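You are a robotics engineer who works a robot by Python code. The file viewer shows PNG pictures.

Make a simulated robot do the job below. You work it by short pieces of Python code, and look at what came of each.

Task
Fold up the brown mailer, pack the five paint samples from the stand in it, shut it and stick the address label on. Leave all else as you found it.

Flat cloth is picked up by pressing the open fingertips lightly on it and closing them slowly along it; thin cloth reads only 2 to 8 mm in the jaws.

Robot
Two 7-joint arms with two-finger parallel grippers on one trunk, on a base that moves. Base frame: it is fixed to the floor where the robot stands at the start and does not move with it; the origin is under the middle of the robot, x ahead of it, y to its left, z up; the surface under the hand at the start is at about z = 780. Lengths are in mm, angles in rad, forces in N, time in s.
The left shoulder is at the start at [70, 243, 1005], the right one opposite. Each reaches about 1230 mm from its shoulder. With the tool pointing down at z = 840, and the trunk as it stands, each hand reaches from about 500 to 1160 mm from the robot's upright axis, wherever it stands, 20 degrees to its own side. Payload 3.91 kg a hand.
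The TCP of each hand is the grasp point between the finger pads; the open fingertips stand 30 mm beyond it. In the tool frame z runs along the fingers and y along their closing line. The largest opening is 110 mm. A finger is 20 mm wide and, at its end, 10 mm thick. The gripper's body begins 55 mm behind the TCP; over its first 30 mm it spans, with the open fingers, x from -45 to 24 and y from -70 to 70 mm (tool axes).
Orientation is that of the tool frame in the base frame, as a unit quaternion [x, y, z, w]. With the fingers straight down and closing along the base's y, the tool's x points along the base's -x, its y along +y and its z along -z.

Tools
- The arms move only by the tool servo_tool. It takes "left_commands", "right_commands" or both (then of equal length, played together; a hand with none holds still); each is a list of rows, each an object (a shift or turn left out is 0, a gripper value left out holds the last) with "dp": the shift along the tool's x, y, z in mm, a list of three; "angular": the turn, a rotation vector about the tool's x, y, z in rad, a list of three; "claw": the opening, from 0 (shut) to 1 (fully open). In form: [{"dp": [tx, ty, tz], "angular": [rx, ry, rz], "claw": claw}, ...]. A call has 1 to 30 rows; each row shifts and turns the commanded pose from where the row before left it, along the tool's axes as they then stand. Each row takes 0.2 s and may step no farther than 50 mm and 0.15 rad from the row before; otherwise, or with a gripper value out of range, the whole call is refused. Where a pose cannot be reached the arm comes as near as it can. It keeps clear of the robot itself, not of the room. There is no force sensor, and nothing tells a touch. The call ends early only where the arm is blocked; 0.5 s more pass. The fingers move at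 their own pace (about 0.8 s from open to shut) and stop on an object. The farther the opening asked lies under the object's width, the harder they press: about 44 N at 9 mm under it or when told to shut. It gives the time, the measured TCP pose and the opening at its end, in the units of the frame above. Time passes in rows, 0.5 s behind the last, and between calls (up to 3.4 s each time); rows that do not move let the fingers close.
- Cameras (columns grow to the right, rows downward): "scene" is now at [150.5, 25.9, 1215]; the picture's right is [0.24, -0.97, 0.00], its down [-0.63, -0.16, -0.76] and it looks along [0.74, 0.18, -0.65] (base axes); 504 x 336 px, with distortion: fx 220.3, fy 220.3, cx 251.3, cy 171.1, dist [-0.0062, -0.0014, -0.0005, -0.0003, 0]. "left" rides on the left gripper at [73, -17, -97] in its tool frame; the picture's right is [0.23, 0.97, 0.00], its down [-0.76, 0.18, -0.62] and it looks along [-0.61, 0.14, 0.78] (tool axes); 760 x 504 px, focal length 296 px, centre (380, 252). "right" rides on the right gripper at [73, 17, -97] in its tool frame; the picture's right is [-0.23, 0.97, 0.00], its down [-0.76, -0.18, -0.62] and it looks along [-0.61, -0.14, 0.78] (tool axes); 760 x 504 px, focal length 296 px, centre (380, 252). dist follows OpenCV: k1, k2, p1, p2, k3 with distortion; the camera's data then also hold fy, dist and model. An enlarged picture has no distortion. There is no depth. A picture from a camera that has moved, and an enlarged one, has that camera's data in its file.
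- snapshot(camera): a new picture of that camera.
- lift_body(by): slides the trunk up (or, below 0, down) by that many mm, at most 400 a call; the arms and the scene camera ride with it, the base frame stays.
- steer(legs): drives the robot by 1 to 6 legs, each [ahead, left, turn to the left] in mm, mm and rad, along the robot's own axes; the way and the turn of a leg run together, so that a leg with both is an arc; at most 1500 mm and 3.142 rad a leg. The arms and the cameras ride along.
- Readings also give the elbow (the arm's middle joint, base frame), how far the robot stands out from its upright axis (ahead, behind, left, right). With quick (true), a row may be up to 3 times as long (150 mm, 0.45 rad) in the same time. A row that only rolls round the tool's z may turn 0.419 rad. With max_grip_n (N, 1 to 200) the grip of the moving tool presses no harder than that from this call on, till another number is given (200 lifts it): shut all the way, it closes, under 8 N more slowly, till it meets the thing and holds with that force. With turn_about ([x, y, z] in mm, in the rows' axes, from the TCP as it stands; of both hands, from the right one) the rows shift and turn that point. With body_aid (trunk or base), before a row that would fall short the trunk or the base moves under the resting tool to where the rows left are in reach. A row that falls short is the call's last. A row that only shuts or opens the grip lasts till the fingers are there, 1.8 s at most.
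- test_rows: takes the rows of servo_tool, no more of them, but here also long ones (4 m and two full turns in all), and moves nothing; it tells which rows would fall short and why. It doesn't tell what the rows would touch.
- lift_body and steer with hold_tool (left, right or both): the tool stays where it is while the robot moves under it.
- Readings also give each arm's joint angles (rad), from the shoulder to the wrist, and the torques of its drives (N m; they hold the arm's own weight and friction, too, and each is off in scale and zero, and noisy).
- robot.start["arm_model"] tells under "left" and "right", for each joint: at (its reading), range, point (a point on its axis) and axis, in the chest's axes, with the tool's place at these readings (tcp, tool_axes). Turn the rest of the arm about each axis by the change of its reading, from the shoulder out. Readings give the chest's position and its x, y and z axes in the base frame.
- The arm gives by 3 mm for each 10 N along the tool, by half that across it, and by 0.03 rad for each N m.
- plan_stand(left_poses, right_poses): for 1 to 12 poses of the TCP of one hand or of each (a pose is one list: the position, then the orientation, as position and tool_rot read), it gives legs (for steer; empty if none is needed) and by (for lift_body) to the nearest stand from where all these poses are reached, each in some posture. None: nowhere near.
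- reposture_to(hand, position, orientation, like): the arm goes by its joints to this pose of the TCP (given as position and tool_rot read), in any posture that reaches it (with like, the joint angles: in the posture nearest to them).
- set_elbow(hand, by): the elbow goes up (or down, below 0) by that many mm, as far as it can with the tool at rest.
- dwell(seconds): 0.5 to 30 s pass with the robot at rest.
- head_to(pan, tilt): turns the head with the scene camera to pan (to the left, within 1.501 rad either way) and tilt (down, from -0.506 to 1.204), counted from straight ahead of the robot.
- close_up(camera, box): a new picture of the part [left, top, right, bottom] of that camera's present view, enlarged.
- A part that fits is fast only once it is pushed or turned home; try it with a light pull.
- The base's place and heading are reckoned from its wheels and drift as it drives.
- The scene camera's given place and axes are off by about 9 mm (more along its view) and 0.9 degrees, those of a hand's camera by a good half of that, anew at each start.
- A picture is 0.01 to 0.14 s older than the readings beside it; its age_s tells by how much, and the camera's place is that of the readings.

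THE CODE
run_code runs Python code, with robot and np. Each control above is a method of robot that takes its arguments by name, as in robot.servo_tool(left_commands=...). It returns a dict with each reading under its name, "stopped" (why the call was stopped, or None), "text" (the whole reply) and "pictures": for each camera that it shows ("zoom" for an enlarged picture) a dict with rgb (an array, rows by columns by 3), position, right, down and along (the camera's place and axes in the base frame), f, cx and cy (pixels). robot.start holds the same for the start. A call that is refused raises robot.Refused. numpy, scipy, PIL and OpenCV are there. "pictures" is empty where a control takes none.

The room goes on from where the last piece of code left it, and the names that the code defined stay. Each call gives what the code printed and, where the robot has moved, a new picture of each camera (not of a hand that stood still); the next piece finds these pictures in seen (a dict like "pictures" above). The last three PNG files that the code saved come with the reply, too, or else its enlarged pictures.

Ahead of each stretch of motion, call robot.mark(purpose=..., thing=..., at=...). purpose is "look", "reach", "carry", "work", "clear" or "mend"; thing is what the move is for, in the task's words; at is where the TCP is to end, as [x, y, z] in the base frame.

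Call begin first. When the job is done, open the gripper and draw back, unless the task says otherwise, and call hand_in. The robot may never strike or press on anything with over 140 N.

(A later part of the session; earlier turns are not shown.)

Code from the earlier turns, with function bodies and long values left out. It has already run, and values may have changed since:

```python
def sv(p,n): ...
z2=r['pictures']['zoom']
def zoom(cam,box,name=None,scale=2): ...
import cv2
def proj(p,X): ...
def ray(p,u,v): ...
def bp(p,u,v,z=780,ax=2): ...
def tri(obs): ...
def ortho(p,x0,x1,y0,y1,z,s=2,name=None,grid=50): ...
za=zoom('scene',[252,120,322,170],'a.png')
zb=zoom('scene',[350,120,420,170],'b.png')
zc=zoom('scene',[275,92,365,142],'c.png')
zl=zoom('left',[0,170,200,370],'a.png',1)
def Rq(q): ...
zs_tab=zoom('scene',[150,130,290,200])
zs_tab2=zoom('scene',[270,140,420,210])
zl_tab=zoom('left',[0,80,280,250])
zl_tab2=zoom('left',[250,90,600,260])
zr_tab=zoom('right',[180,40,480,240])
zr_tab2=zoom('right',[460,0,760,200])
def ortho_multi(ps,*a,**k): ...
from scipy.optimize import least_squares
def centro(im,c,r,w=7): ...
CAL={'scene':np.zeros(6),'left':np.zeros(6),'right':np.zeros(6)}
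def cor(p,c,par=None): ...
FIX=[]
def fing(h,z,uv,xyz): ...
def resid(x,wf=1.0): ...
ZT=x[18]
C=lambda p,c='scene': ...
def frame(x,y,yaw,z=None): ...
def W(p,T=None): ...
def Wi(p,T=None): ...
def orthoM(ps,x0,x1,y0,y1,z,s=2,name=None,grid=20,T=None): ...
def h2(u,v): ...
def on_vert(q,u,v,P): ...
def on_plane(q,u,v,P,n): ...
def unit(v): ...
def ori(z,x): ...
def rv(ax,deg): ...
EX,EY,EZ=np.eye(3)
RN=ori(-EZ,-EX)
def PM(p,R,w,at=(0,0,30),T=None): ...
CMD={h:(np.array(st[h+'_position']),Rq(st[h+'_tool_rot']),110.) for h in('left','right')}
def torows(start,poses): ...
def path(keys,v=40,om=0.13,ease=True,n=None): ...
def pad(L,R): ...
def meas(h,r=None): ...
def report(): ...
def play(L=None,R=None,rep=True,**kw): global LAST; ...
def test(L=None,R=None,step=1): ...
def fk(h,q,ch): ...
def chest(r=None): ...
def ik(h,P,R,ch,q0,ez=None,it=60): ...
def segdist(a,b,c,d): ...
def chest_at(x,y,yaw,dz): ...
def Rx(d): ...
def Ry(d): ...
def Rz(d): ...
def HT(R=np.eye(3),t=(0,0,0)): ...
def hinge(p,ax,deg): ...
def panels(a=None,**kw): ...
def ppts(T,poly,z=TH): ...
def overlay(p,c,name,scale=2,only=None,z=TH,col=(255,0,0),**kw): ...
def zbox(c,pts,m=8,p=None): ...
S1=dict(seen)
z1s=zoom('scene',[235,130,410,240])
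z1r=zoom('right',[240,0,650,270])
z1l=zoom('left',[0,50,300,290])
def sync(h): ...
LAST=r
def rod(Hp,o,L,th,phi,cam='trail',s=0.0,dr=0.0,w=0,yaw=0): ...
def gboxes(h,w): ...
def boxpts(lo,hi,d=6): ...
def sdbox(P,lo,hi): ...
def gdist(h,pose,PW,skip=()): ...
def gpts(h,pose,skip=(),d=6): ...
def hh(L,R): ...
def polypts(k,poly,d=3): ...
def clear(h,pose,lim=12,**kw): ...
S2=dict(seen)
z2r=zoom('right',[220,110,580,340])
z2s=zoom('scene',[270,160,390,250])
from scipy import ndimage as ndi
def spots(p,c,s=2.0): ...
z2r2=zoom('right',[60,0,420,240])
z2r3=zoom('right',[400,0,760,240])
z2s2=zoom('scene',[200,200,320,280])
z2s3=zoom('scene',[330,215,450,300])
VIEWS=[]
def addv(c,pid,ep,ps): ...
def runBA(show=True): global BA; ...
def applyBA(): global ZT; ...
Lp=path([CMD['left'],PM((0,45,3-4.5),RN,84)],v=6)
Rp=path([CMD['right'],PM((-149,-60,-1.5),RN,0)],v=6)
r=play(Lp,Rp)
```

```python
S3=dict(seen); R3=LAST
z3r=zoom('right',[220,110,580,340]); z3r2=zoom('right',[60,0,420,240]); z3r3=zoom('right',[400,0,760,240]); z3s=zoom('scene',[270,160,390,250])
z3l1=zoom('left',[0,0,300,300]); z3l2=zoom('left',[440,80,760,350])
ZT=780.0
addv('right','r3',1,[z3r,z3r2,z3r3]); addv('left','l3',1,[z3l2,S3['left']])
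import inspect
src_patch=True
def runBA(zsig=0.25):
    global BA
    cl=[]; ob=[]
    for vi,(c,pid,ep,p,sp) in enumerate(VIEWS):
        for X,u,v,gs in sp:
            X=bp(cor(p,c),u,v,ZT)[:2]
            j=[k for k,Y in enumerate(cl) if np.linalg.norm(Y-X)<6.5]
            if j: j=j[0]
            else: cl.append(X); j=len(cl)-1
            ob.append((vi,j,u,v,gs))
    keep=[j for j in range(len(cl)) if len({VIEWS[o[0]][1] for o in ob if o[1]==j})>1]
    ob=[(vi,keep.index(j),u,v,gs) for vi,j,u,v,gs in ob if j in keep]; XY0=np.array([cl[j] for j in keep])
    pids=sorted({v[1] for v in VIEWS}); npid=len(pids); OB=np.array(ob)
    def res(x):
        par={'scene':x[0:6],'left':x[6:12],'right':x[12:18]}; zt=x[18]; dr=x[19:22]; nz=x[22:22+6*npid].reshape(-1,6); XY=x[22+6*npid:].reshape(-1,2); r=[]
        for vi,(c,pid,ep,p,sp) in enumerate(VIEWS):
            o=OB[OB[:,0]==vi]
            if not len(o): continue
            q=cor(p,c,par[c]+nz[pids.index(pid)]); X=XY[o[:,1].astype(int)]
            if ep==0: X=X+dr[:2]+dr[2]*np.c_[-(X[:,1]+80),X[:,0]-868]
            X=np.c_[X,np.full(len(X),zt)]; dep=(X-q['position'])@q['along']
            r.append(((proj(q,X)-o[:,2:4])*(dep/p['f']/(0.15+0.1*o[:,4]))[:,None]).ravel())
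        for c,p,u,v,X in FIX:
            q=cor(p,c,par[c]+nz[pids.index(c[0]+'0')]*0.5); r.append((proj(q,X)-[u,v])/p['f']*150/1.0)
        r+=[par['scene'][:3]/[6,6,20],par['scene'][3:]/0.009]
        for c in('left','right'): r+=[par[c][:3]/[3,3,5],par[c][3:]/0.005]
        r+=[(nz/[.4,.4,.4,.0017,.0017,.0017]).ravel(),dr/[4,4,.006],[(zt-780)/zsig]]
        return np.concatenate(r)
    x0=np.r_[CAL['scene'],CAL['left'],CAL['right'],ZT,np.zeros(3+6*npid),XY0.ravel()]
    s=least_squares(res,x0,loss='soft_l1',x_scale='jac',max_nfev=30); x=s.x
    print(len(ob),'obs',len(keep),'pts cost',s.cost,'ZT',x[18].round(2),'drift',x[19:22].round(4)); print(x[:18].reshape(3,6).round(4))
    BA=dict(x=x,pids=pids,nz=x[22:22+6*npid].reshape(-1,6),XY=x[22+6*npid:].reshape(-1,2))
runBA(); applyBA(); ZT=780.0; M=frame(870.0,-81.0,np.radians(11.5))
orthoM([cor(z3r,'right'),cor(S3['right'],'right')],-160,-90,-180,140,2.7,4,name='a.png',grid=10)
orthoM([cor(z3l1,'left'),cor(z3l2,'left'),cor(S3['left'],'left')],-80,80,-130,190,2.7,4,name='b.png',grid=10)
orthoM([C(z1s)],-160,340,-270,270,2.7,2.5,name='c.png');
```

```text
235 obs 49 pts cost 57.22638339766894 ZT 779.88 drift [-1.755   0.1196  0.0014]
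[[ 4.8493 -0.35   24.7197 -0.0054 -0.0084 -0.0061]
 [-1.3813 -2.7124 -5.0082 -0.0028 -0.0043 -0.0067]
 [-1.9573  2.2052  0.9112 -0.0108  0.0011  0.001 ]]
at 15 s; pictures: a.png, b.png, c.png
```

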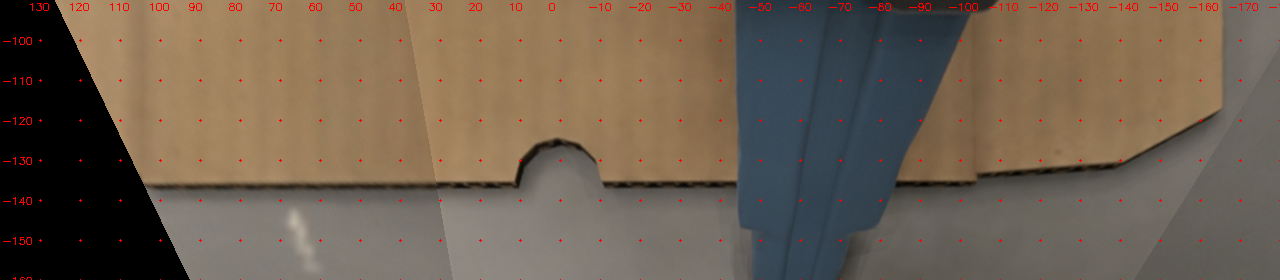

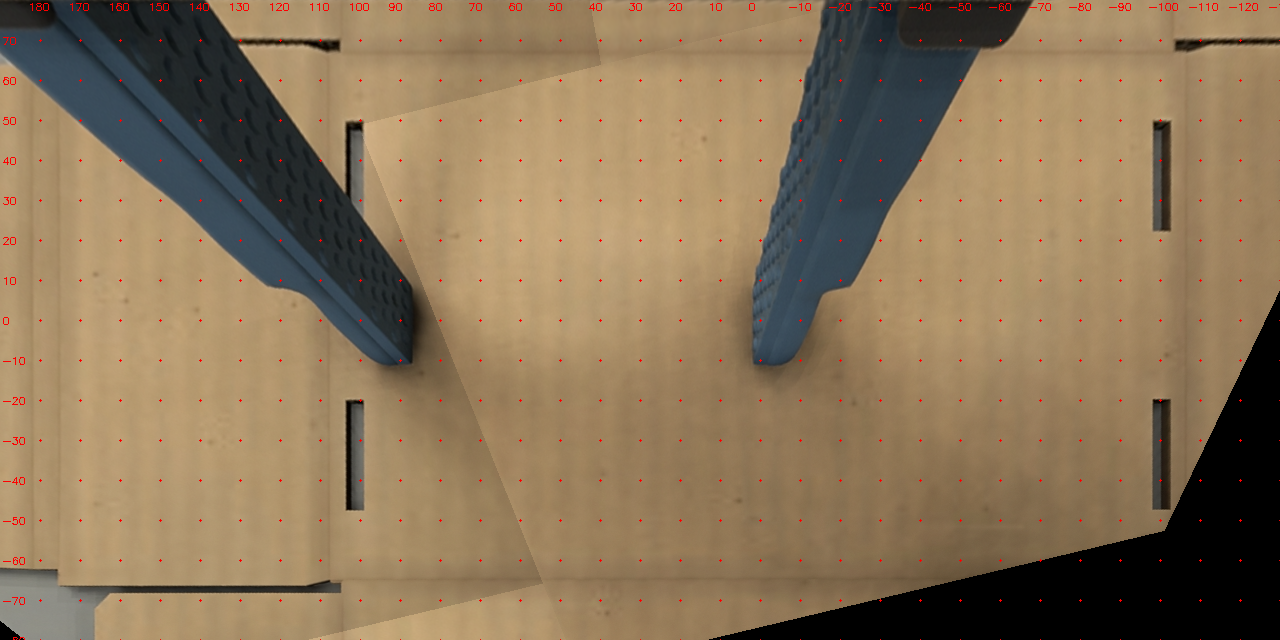

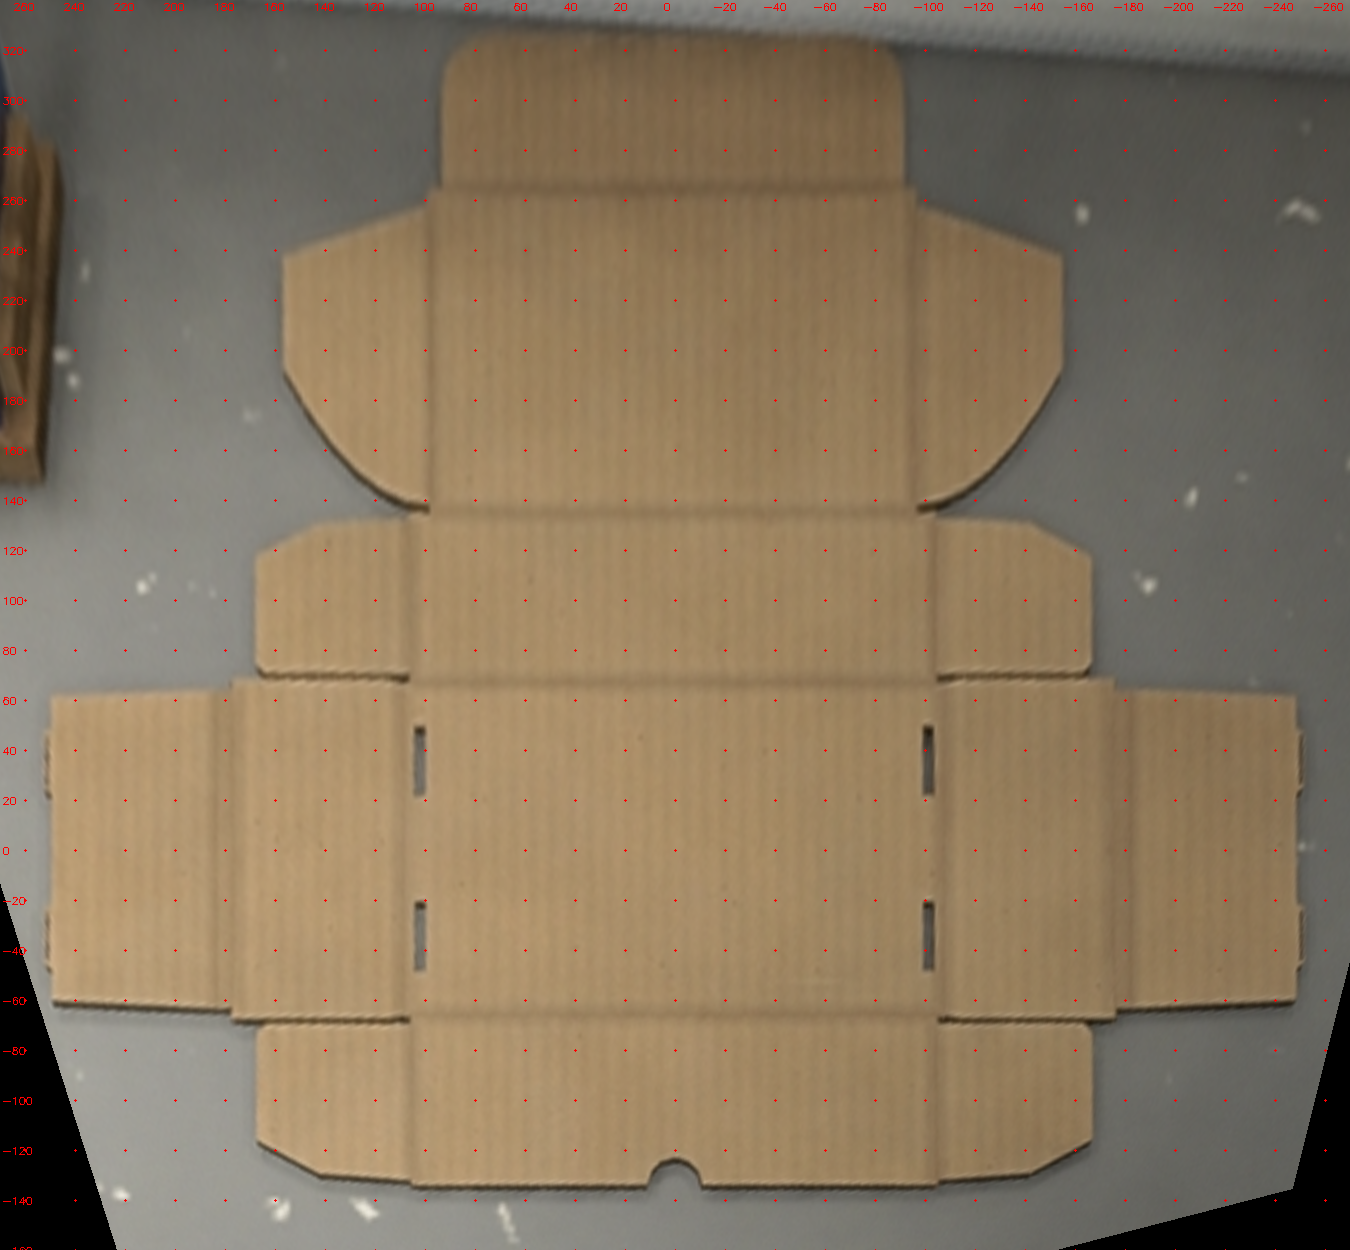

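```python
TH=2.8
HF=(-67.5,-60); LF=67.5
Rp=[rod(HF,-EX,LF,0,0,dr=1,s=0.6),rod(HF,-EX,LF,0,0,dr=-1.8,s=0.6),rod(HF,-EX,LF,0,0,dr=-2.0,s=0.4)]+[rod(HF,-EX,LF,t,0,dr=-2.0,s=0.3) for t in(5,12,20,28,36,44,50)]
robot.mark(purpose='work',thing='front wall of the brown mailer',at=Rp[-1][0].round().tolist())
r=play(None,Rp); print(r['left_joint torques'],r['right_joint torques'])
```

```text
left tipM [-0.4 44.2  2.4] err(M) [-0.4 -0.8  5.7] rot [0.  0.  0.2] w 83.8 elbow [ 614.  401. 1062.] q [ 1.49  0.5  -1.66  1.84  1.46 -1.47  1.35]
right tipM [-121.6  -60.1   50.5] err(M) [-1.1 -0.2  0.1] rot [ 0.2 -0.3 -0.2] w 0.0 elbow [ 742. -666. 1035.] q [ 1.38  0.78 -1.47  2.21 -1.71  1.62 -1.72]
[58.57, 1.9, 5.9, -0.58, -1.11, 0.85, 0.11] [24.76, 6.89, 14.22, 7.96, -0.65, 0.34, -0.64]
at 17 s; pictures: scene, right
```

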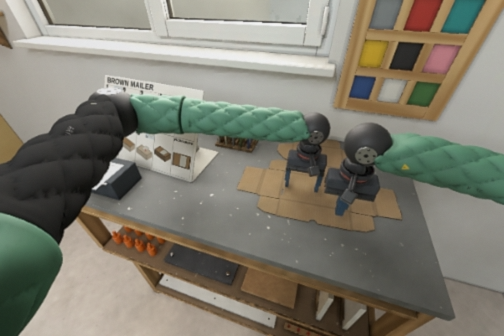

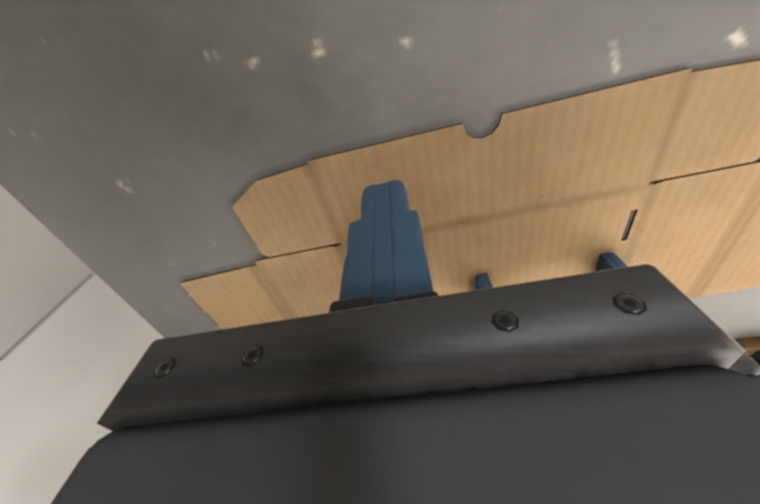

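```python
S4=dict(seen)
z4r=zoom('right',[200,60,700,330]); l4=robot.snapshot(camera='left')['pictures']['left']
orthoM([cor(z4r,'right'),cor(S4['right'],'right')],-160,-40,-180,140,2.7,4,name='a.png',grid=10)
orthoM([cor(l4,'left')],-80,80,-130,190,2.7,4,name='b.png',grid=10)
print(np.abs(l4['rgb'].astype(int)-S3['left']['rgb']).mean())
z4s=zoom('scene',[300,190,380,240],'c.png')
```

```text
12.867320210247842
at 17 s; pictures: a.png, b.png, c.png
```

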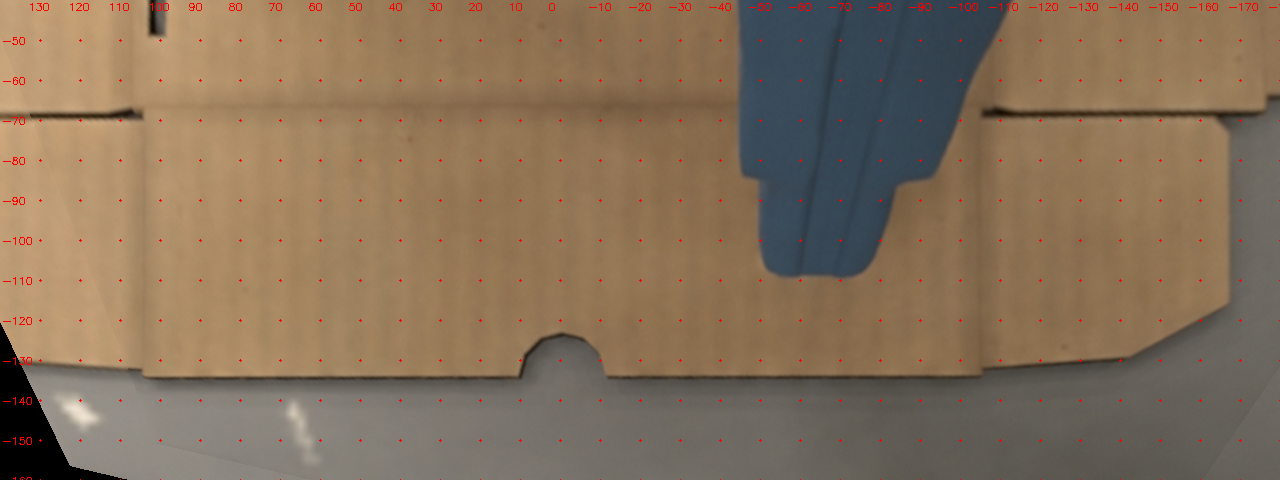

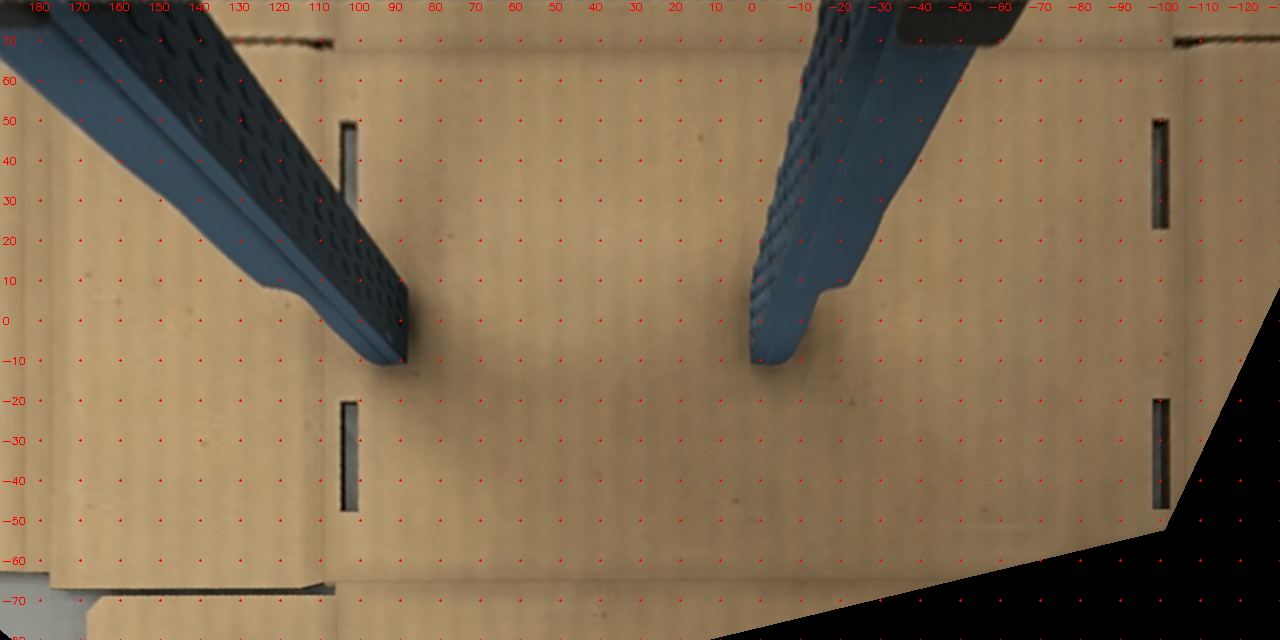

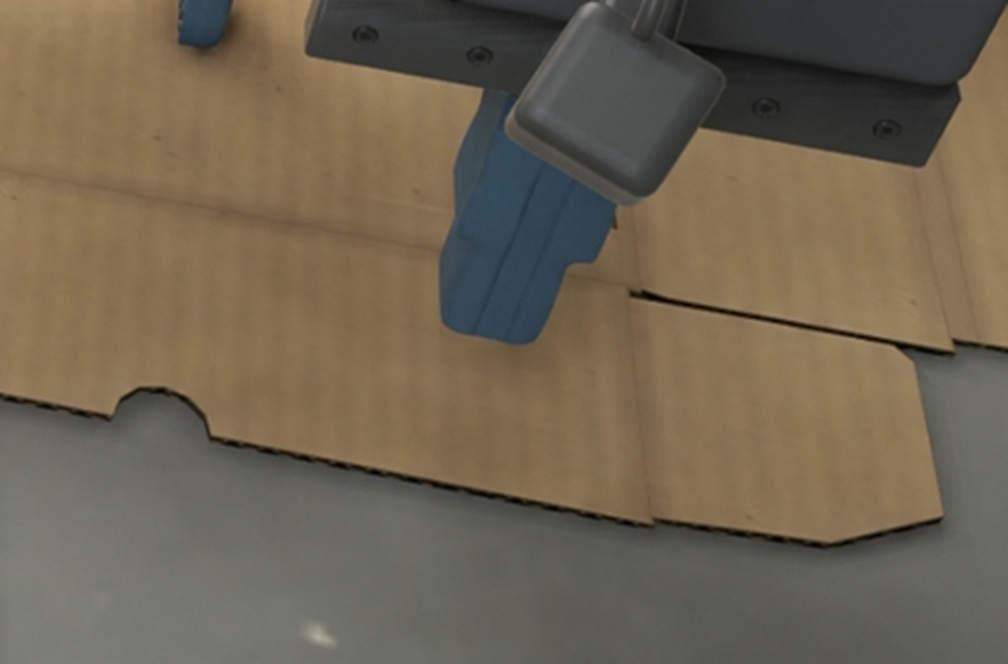

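```python
HF=(-66.2,-60); LF=67.4
Rp=path([CMD['right'],rod(HF,-EX,LF,14,0,dr=6),rod(HF,-EX,LF,0,0,dr=4,s=0.7)],v=25)+[rod(HF,-EX,LF,0,0,dr=0,s=0.7),rod(HF,-EX,LF,0,0,dr=-3.8,s=0.7)]
robot.mark(purpose='mend',thing='front wall of the brown mailer',at=Rp[-1][0].round().tolist())
r=play(None,Rp); print(r['left_joint torques'],r['right_joint torques'])
l5=robot.snapshot(camera='left')['pictures']['left']
orthoM([cor(l5,'left')],-80,80,-130,190,2.7,4,name='b.png',grid=10)
z5r=zoom('right',[300,160,470,270],'a.png',1)
```

```text
left tipM [ 1.2 43.5  2.3] err(M) [ 1.1 -1.4  5.6] rot [-0.  -0.1  0.2] w 83.8 elbow [ 614.  401. 1062.] q [ 1.49  0.5  -1.66  1.84  1.46 -1.47  1.35]
right tipM [-140.3  -60.1    0.9] err(M) [-0.5 -0.1  1.6] rot [ 0.1 -0.  -0.1] w 0.0 elbow [ 735. -669. 1006.] q [ 1.32  0.79 -1.51  2.23 -1.8   1.58 -1.7 ]
[59.27, 1.59, 6.52, 1.97, -0.29, 0.78, 0.05] [26.05, 7.08, 14.62, 6.4, -2.37, -0.01, -0.67]
at 19 s; pictures: scene, right, b.png, a.png
```

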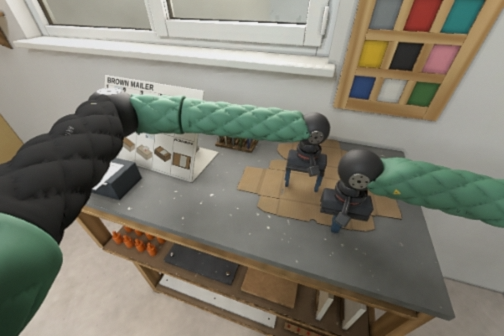

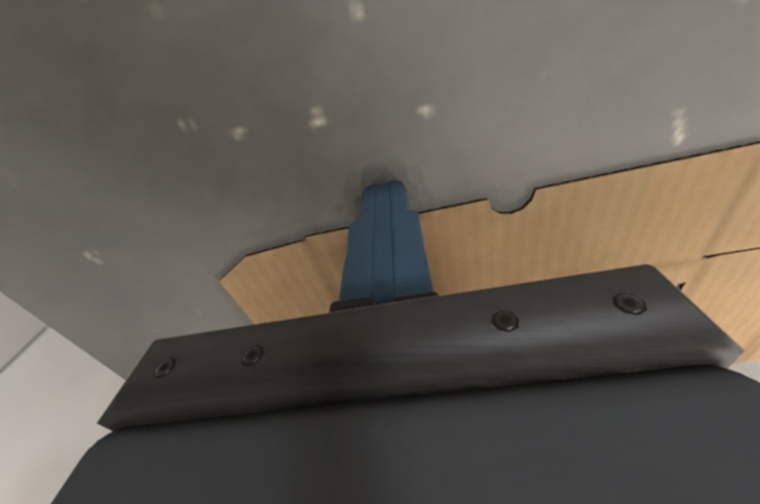

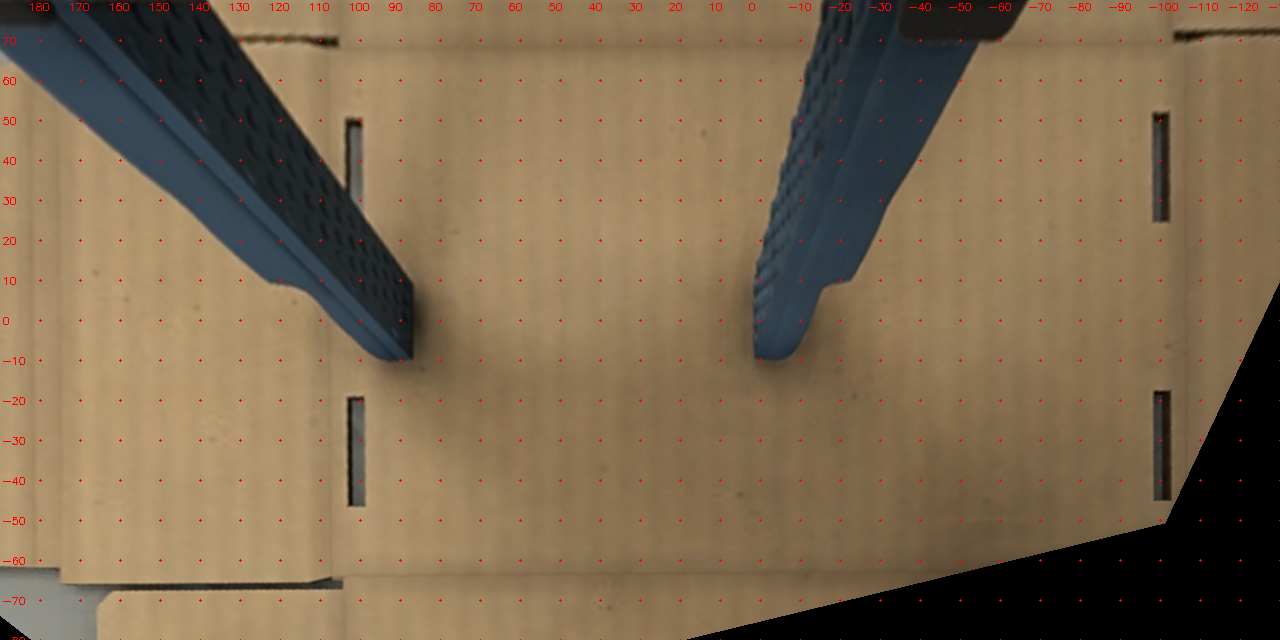

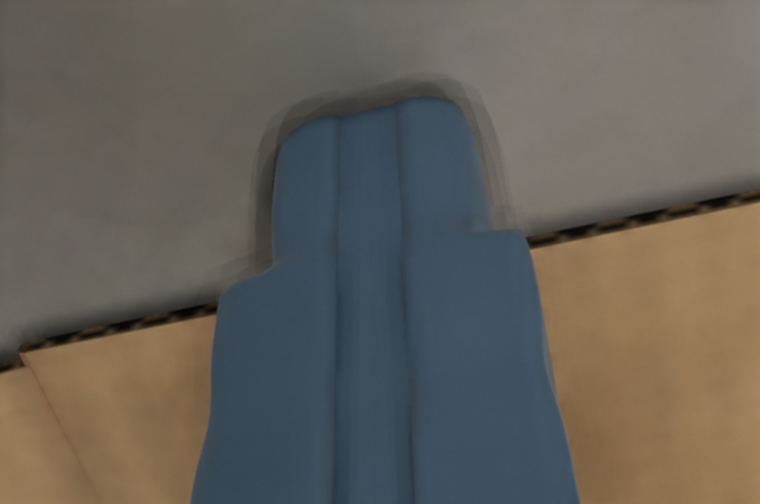

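```python
HF=(-63.6,-60)
Rp=[rod(HF,-EX,LF,t,0,dr=-1.4-t/60,s=0.4) for t in(3,9,16,24,32,40,47,52)]
robot.mark(purpose='work',thing='front wall of the brown mailer',at=Rp[-1][0].round().tolist())
r=play(None,Rp); print(r['left_joint torques'],r['right_joint torques'])
```

```text
left tipM [ 1.6 43.6  2.3] err(M) [ 1.5 -1.4  5.6] rot [-0.  -0.2  0.3] w 83.8 elbow [ 614.  401. 1062.] q [ 1.49  0.5  -1.66  1.84  1.46 -1.47  1.36]
right tipM [-113.8  -59.8   52.2] err(M) [1.  0.1 0.7] rot [ 0.2 -0.1 -0.2] w 0.0 elbow [ 743. -665. 1034.] q [ 1.38  0.78 -1.46  2.2  -1.71  1.63 -1.73]
[57.73, 1.95, 5.67, 2.48, -0.08, 0.52, -0.1] [25.99, 6.14, 14.71, 7.72, -0.56, 0.27, -0.79]
at 21 s; pictures: scene, right
```

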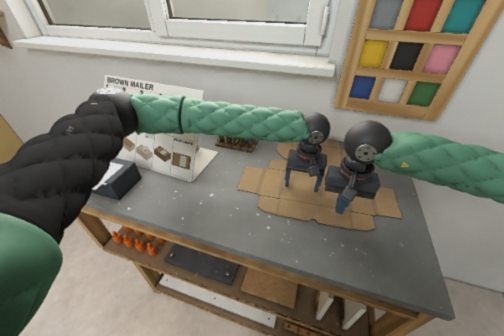

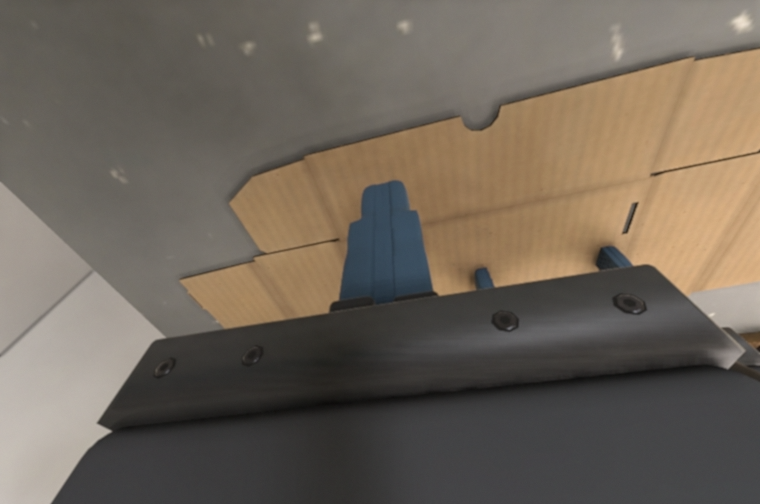

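```python
S6=dict(seen)
zoom('scene',[322,190,362,225],'a.png')
zoom('left',[240,160,340,230],'b.png',1)
l6=robot.snapshot(camera='left')['pictures']['left']
orthoM([cor(S6['right'],'right')],-160,-40,-180,140,2.7,4,name='c.png',grid=10);
```

```text
at 21 s; pictures: a.png, b.png, c.png
```

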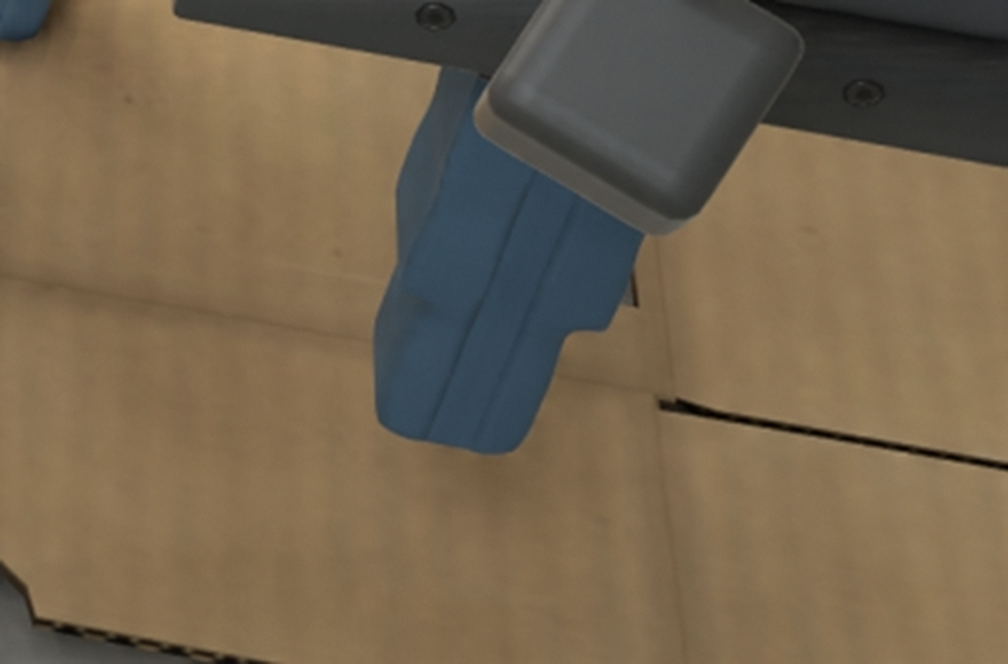

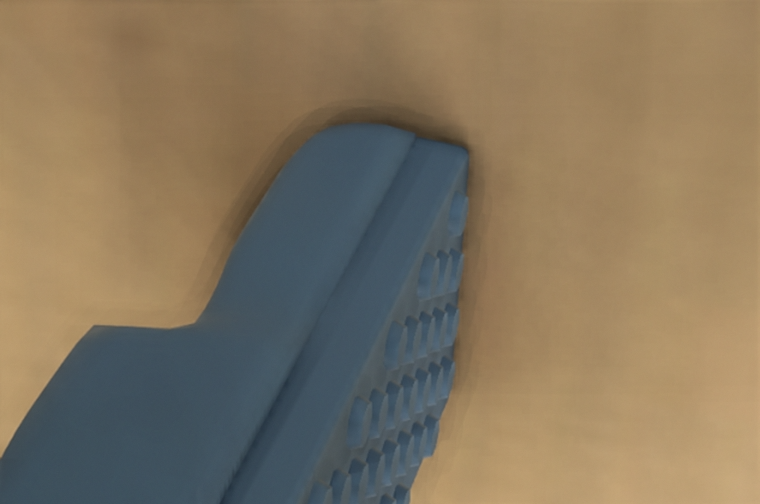

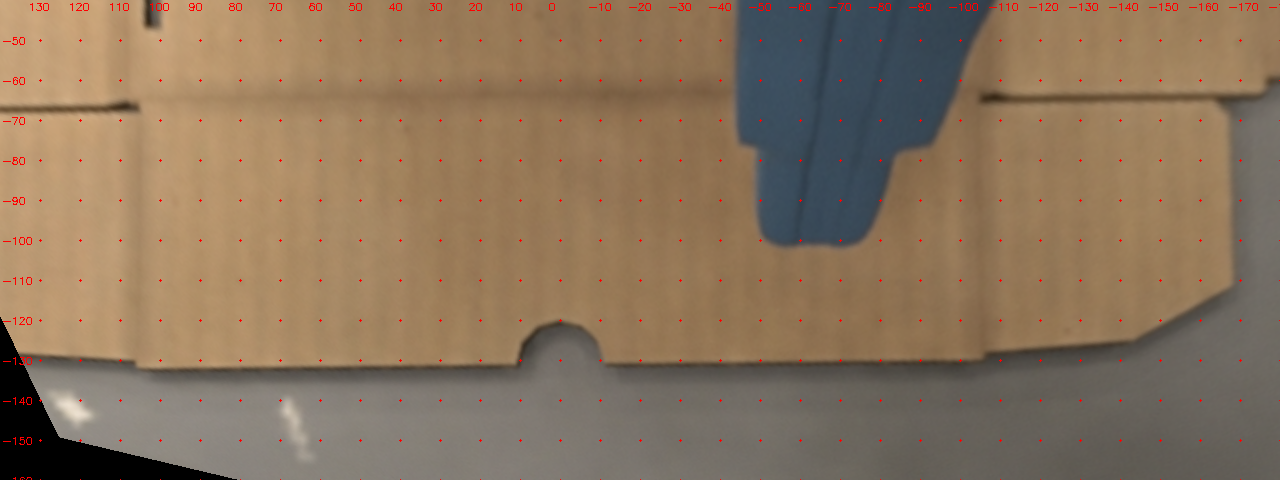

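```python
o_=W((3.2,0.3,0)); M=frame(o_[0],o_[1],np.radians(12.05))
def edgept(Hp,o,L,th,dr=0):
    o=np.array(o,float); t=np.radians(th)
    return np.array([Hp[0],Hp[1],TH/2])+(L+dr)*(np.cos(t)*o+np.sin(t)*EZ)+TH/2*(np.sin(t)*o-np.cos(t)*EZ)
def padR(xdir,side,tilt):
    "vertical tool, camera along xdir; finger on tool-y 'side' is the low one"
    return ori(-EZ,xdir)@Rx(side*tilt)
RA=padR((-0.5,-0.866,0),+1,4.5); print(RA@np.array([0,25,0]))
HF=(-66.3,-20); LF=67.2
def fp(th,dr=0,dz=0,R=RA,w=50,Y=-20): return PM(edgept((HF[0],Y),-EX,LF,th,dr)+EZ*dz,R,w,at=(-10,w/2,30))
hold=(CMD['left'][0]-EZ*2.2,CMD['left'][1],84.)
Rp=path([CMD['right'],fp(20,12),fp(0,4,-0.3)],v=25)+[fp(0,0,-0.3),fp(0,-4.5,-0.3)]
lift=[fp(t,-4.5) for t in(10,25,40,50)]
print([hh(hold,p) for p in Rp+lift]); test([hold]*len(Rp+lift),Rp+lift);
print([clear('right',p,lim=3) for p in Rp])
```

```text
[-21.58373512  12.46174083  -1.96147739]
[(12.6, 'cam'), (6.3, 'cam'), (10.2, 'cam'), (3.9, 'cam'), (4.9, 'cam'), (7.8, 'cam'), (10.2, 'cam'), (11.2, 'cam'), (11.4, 'cam'), (10.3, 'cam'), (9.5, 'cam'), (7.6, 'cam'), (5.3, 'cam'), (5.0, 'cam'), (2.7, 'cam'), (-0.5, 'cam'), (-1.5, 'cam')]
n 17 step 1 every row is in reach
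[{}, {}, {}, {}, {}, {}, {}, {}, {}, {}, {'F': (0.8, 'f-'), 'table': -1.1}, {'F': (-0.5, 'f+'), 'table': -1.1}, {'F': (-3.4, 'f+'), 'table': -1.1}]
at 21 s; pictures: scene
```

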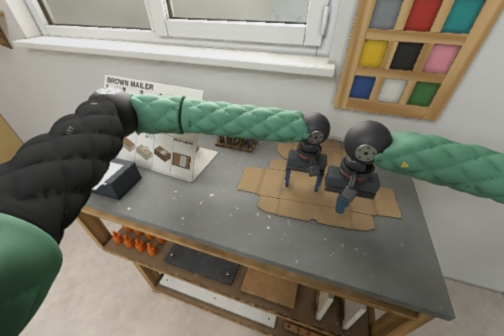

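```python
YF=-28
Rp=path([CMD['right'],fp(20,12,Y=YF),fp(0,4,0,Y=YF)],v=25)+[fp(0,0,-0.2,Y=YF),fp(0,-4.5,-0.2,Y=YF)]
robot.mark(purpose='mend',thing='front wall of the brown mailer',at=Rp[-1][0].round().tolist())
r=play([hold],Rp); print(r['left_joint torques'],r['right_joint torques'],r['pictures'].keys())
P_,R_,w_=meas('right'); print('pad corner',Wi(P_+R_@np.array([-10,w_/2,30])))
z7r=zoom('right',[330,140,530,280],'a.png',1)
```

```text
left tipM [-1.  43.3  2.2] err(M) [ 1.6 -1.5  7.7] rot [ 0.1 -0.4  0.4] w 83.9 elbow [ 615.  404. 1060.] q [ 1.49  0.5  -1.66  1.84  1.46 -1.47  1.36]
right tipM [-114.1  -48.5    2.8] err(M) [-1.3  0.5  1. ] rot [0.1 0.7 0.2] w 50.8 elbow [ 751. -646. 1031.] q [ 1.39  0.74 -1.58  2.19 -1.82  1.57 -2.75]
[53.02, -0.14, 3.56, 3.1, 0.61, 0.15, 0.03] [27.21, 5.25, 16.06, 4.56, -3.13, -0.47, -0.35] dict_keys([])
pad corner [-131.07678624  -27.24083292    1.03950272]
at 24 s; pictures: scene, right, a.png
```

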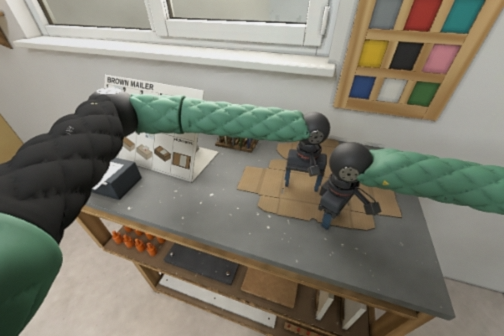

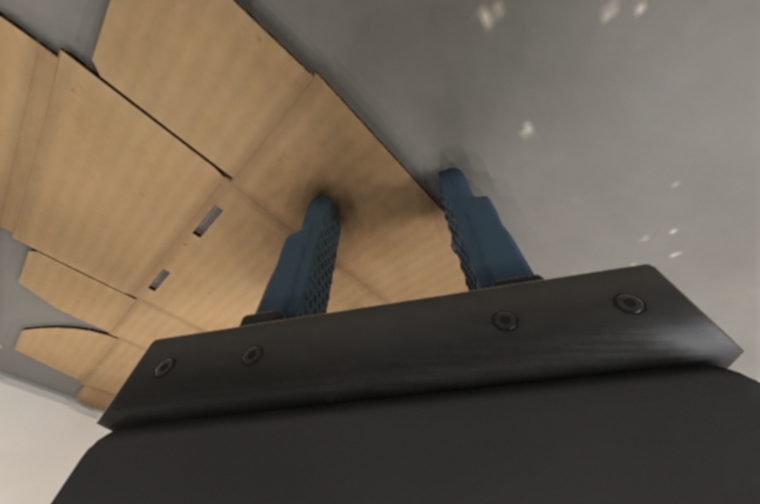

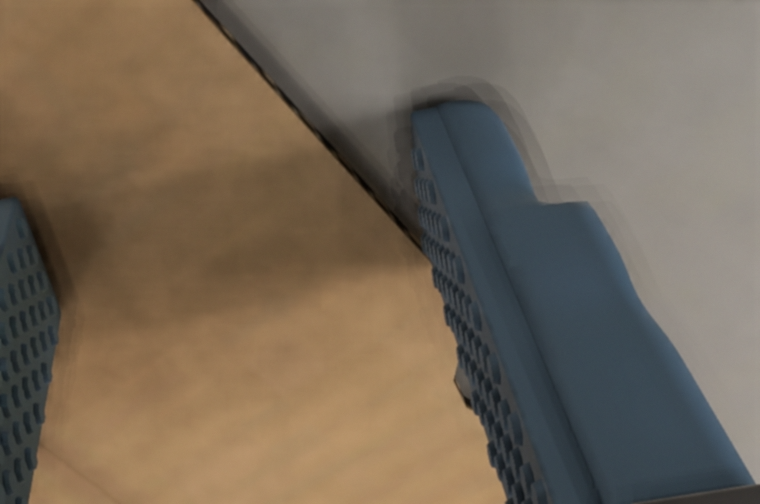

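```python
HF=(-64.5,YF)
Rp=[fp(t,-2.9,Y=YF) for t in(6,15,25)]
robot.mark(purpose='work',thing='front wall of the brown mailer',at=Rp[-1][0].round().tolist())
r=play(None,Rp); p8=robot.snapshot(camera='right')['pictures']['right']; sv(p8,'a.png'); print(r['left_joint torques'],r['right_joint torques'])
```

```text
left tipM [-1.2 44.4  3.6] err(M) [ 1.4 -0.4  9.1] rot [ 0.1 -0.4  0.4] w 83.8 elbow [ 615.  404. 1060.] q [ 1.49  0.5  -1.66  1.84  1.46 -1.47  1.36]
right tipM [-107.4  -49.6   27.5] err(M) [-0.3 -0.5 -1.8] rot [-0.1  0.6  0.3] w 50.8 elbow [ 754. -646. 1045.] q [ 1.42  0.74 -1.56  2.18 -1.78  1.59 -2.76]
[52.57, 1.23, 3.66, 3.99, 0.5, 0.18, 0.03] [28.97, 4.85, 17.74, 4.65, -3.09, -0.3, -0.34]
at 25 s; pictures: scene, right, a.png
```

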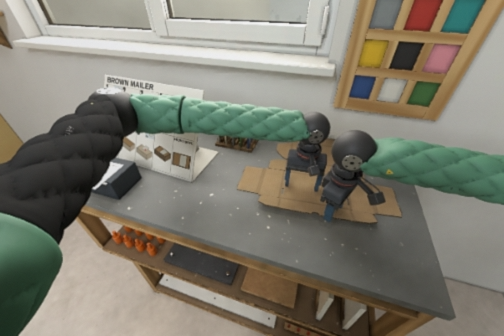

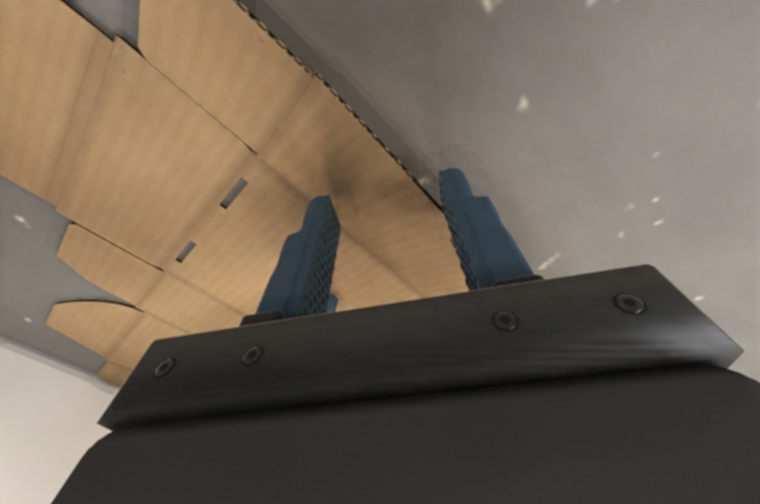

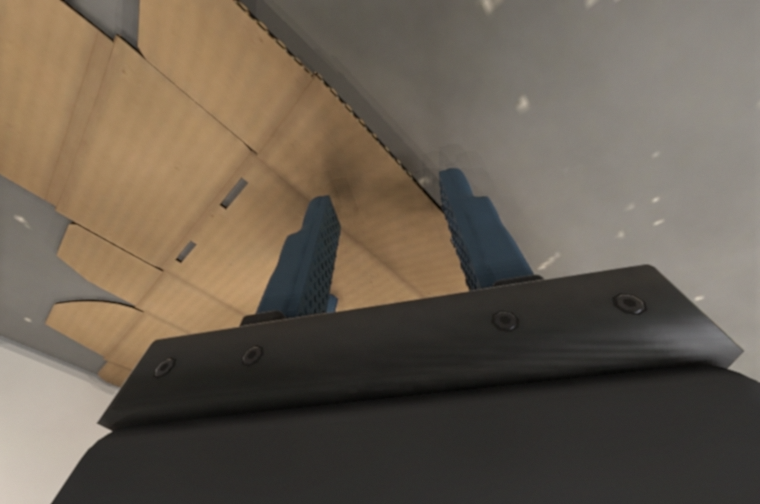

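```python
z8s=zoom('scene',[235,150,410,240]); overlay(z8s,'scene','a.png',2.5,F=22)
z8r=zoom('right',[100,0,500,280]); overlay(z8r,'right','b.png',1.6,F=22)
l8=robot.snapshot(camera='left')['pictures']['left']; overlay(l8,'left','c.png',1.6,F=22)
```

```text
at 25 s; pictures: a.png, b.png, c.png
```

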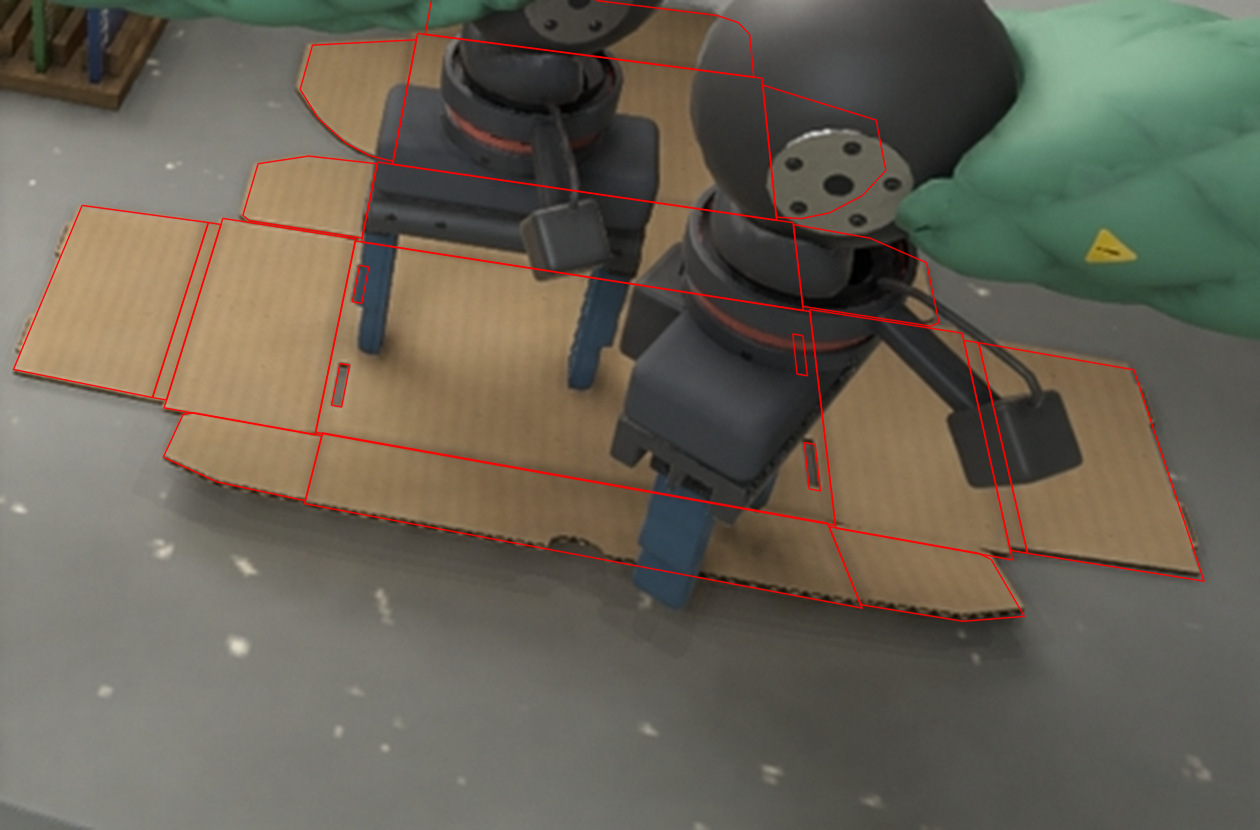

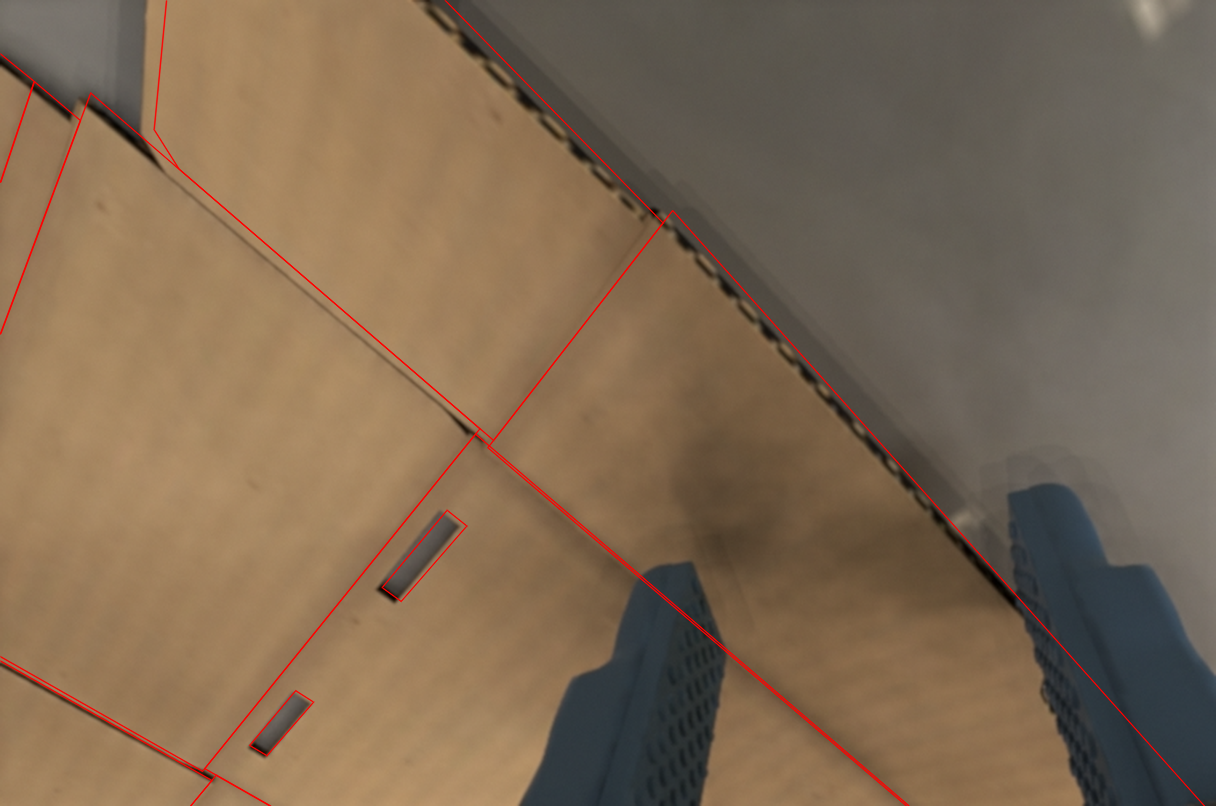

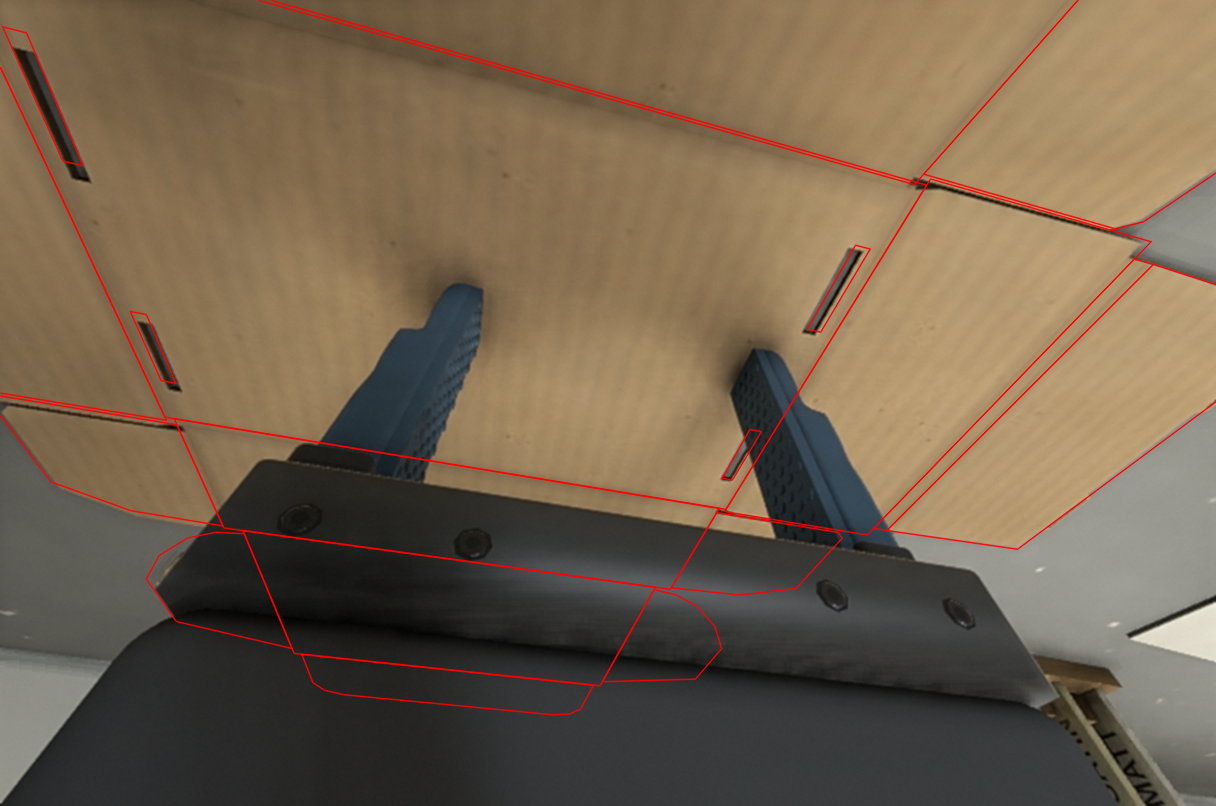

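```python
Rp=[fp(t,-2.9,Y=YF) for t in(32,41,49,55)]+[fp(53,1,Y=YF),fp(47,5,Y=YF),fp(40,7,Y=YF)]
print([hh(CMD['left'],p) for p in Rp])
r=play(None,Rp)
z9r=zoom('right',[100,0,500,280]); overlay(z9r,'right','b.png',1.6,F=30)
z9s=zoom('scene',[235,150,410,240]); overlay(z9s,'scene','a.png',2.5,F=30)
```

```text
[(7.7, 'cam'), (4.8, 'cam'), (1.7, 'cam'), (2.3, 'cam'), (4.8, 'cam'), (6.0, 'cam'), (8.8, 'cam')]
left tipM [-1.1 44.3  3.6] err(M) [ 1.5 -0.4  9.1] rot [ 0.1 -0.4  0.4] w 83.8 elbow [ 614.  397. 1063.] q [ 1.49  0.5  -1.66  1.84  1.45 -1.47  1.36]
right tipM [-104.9  -48.1   49.4] err(M) [ 0.9  1.  -0.6] rot [0.1 0.2 0. ] w 50.2 elbow [ 754. -649. 1052.] q [ 1.44  0.74 -1.54  2.19 -1.76  1.61 -2.75]
at 27 s; pictures: scene, right, b.png, a.png
```

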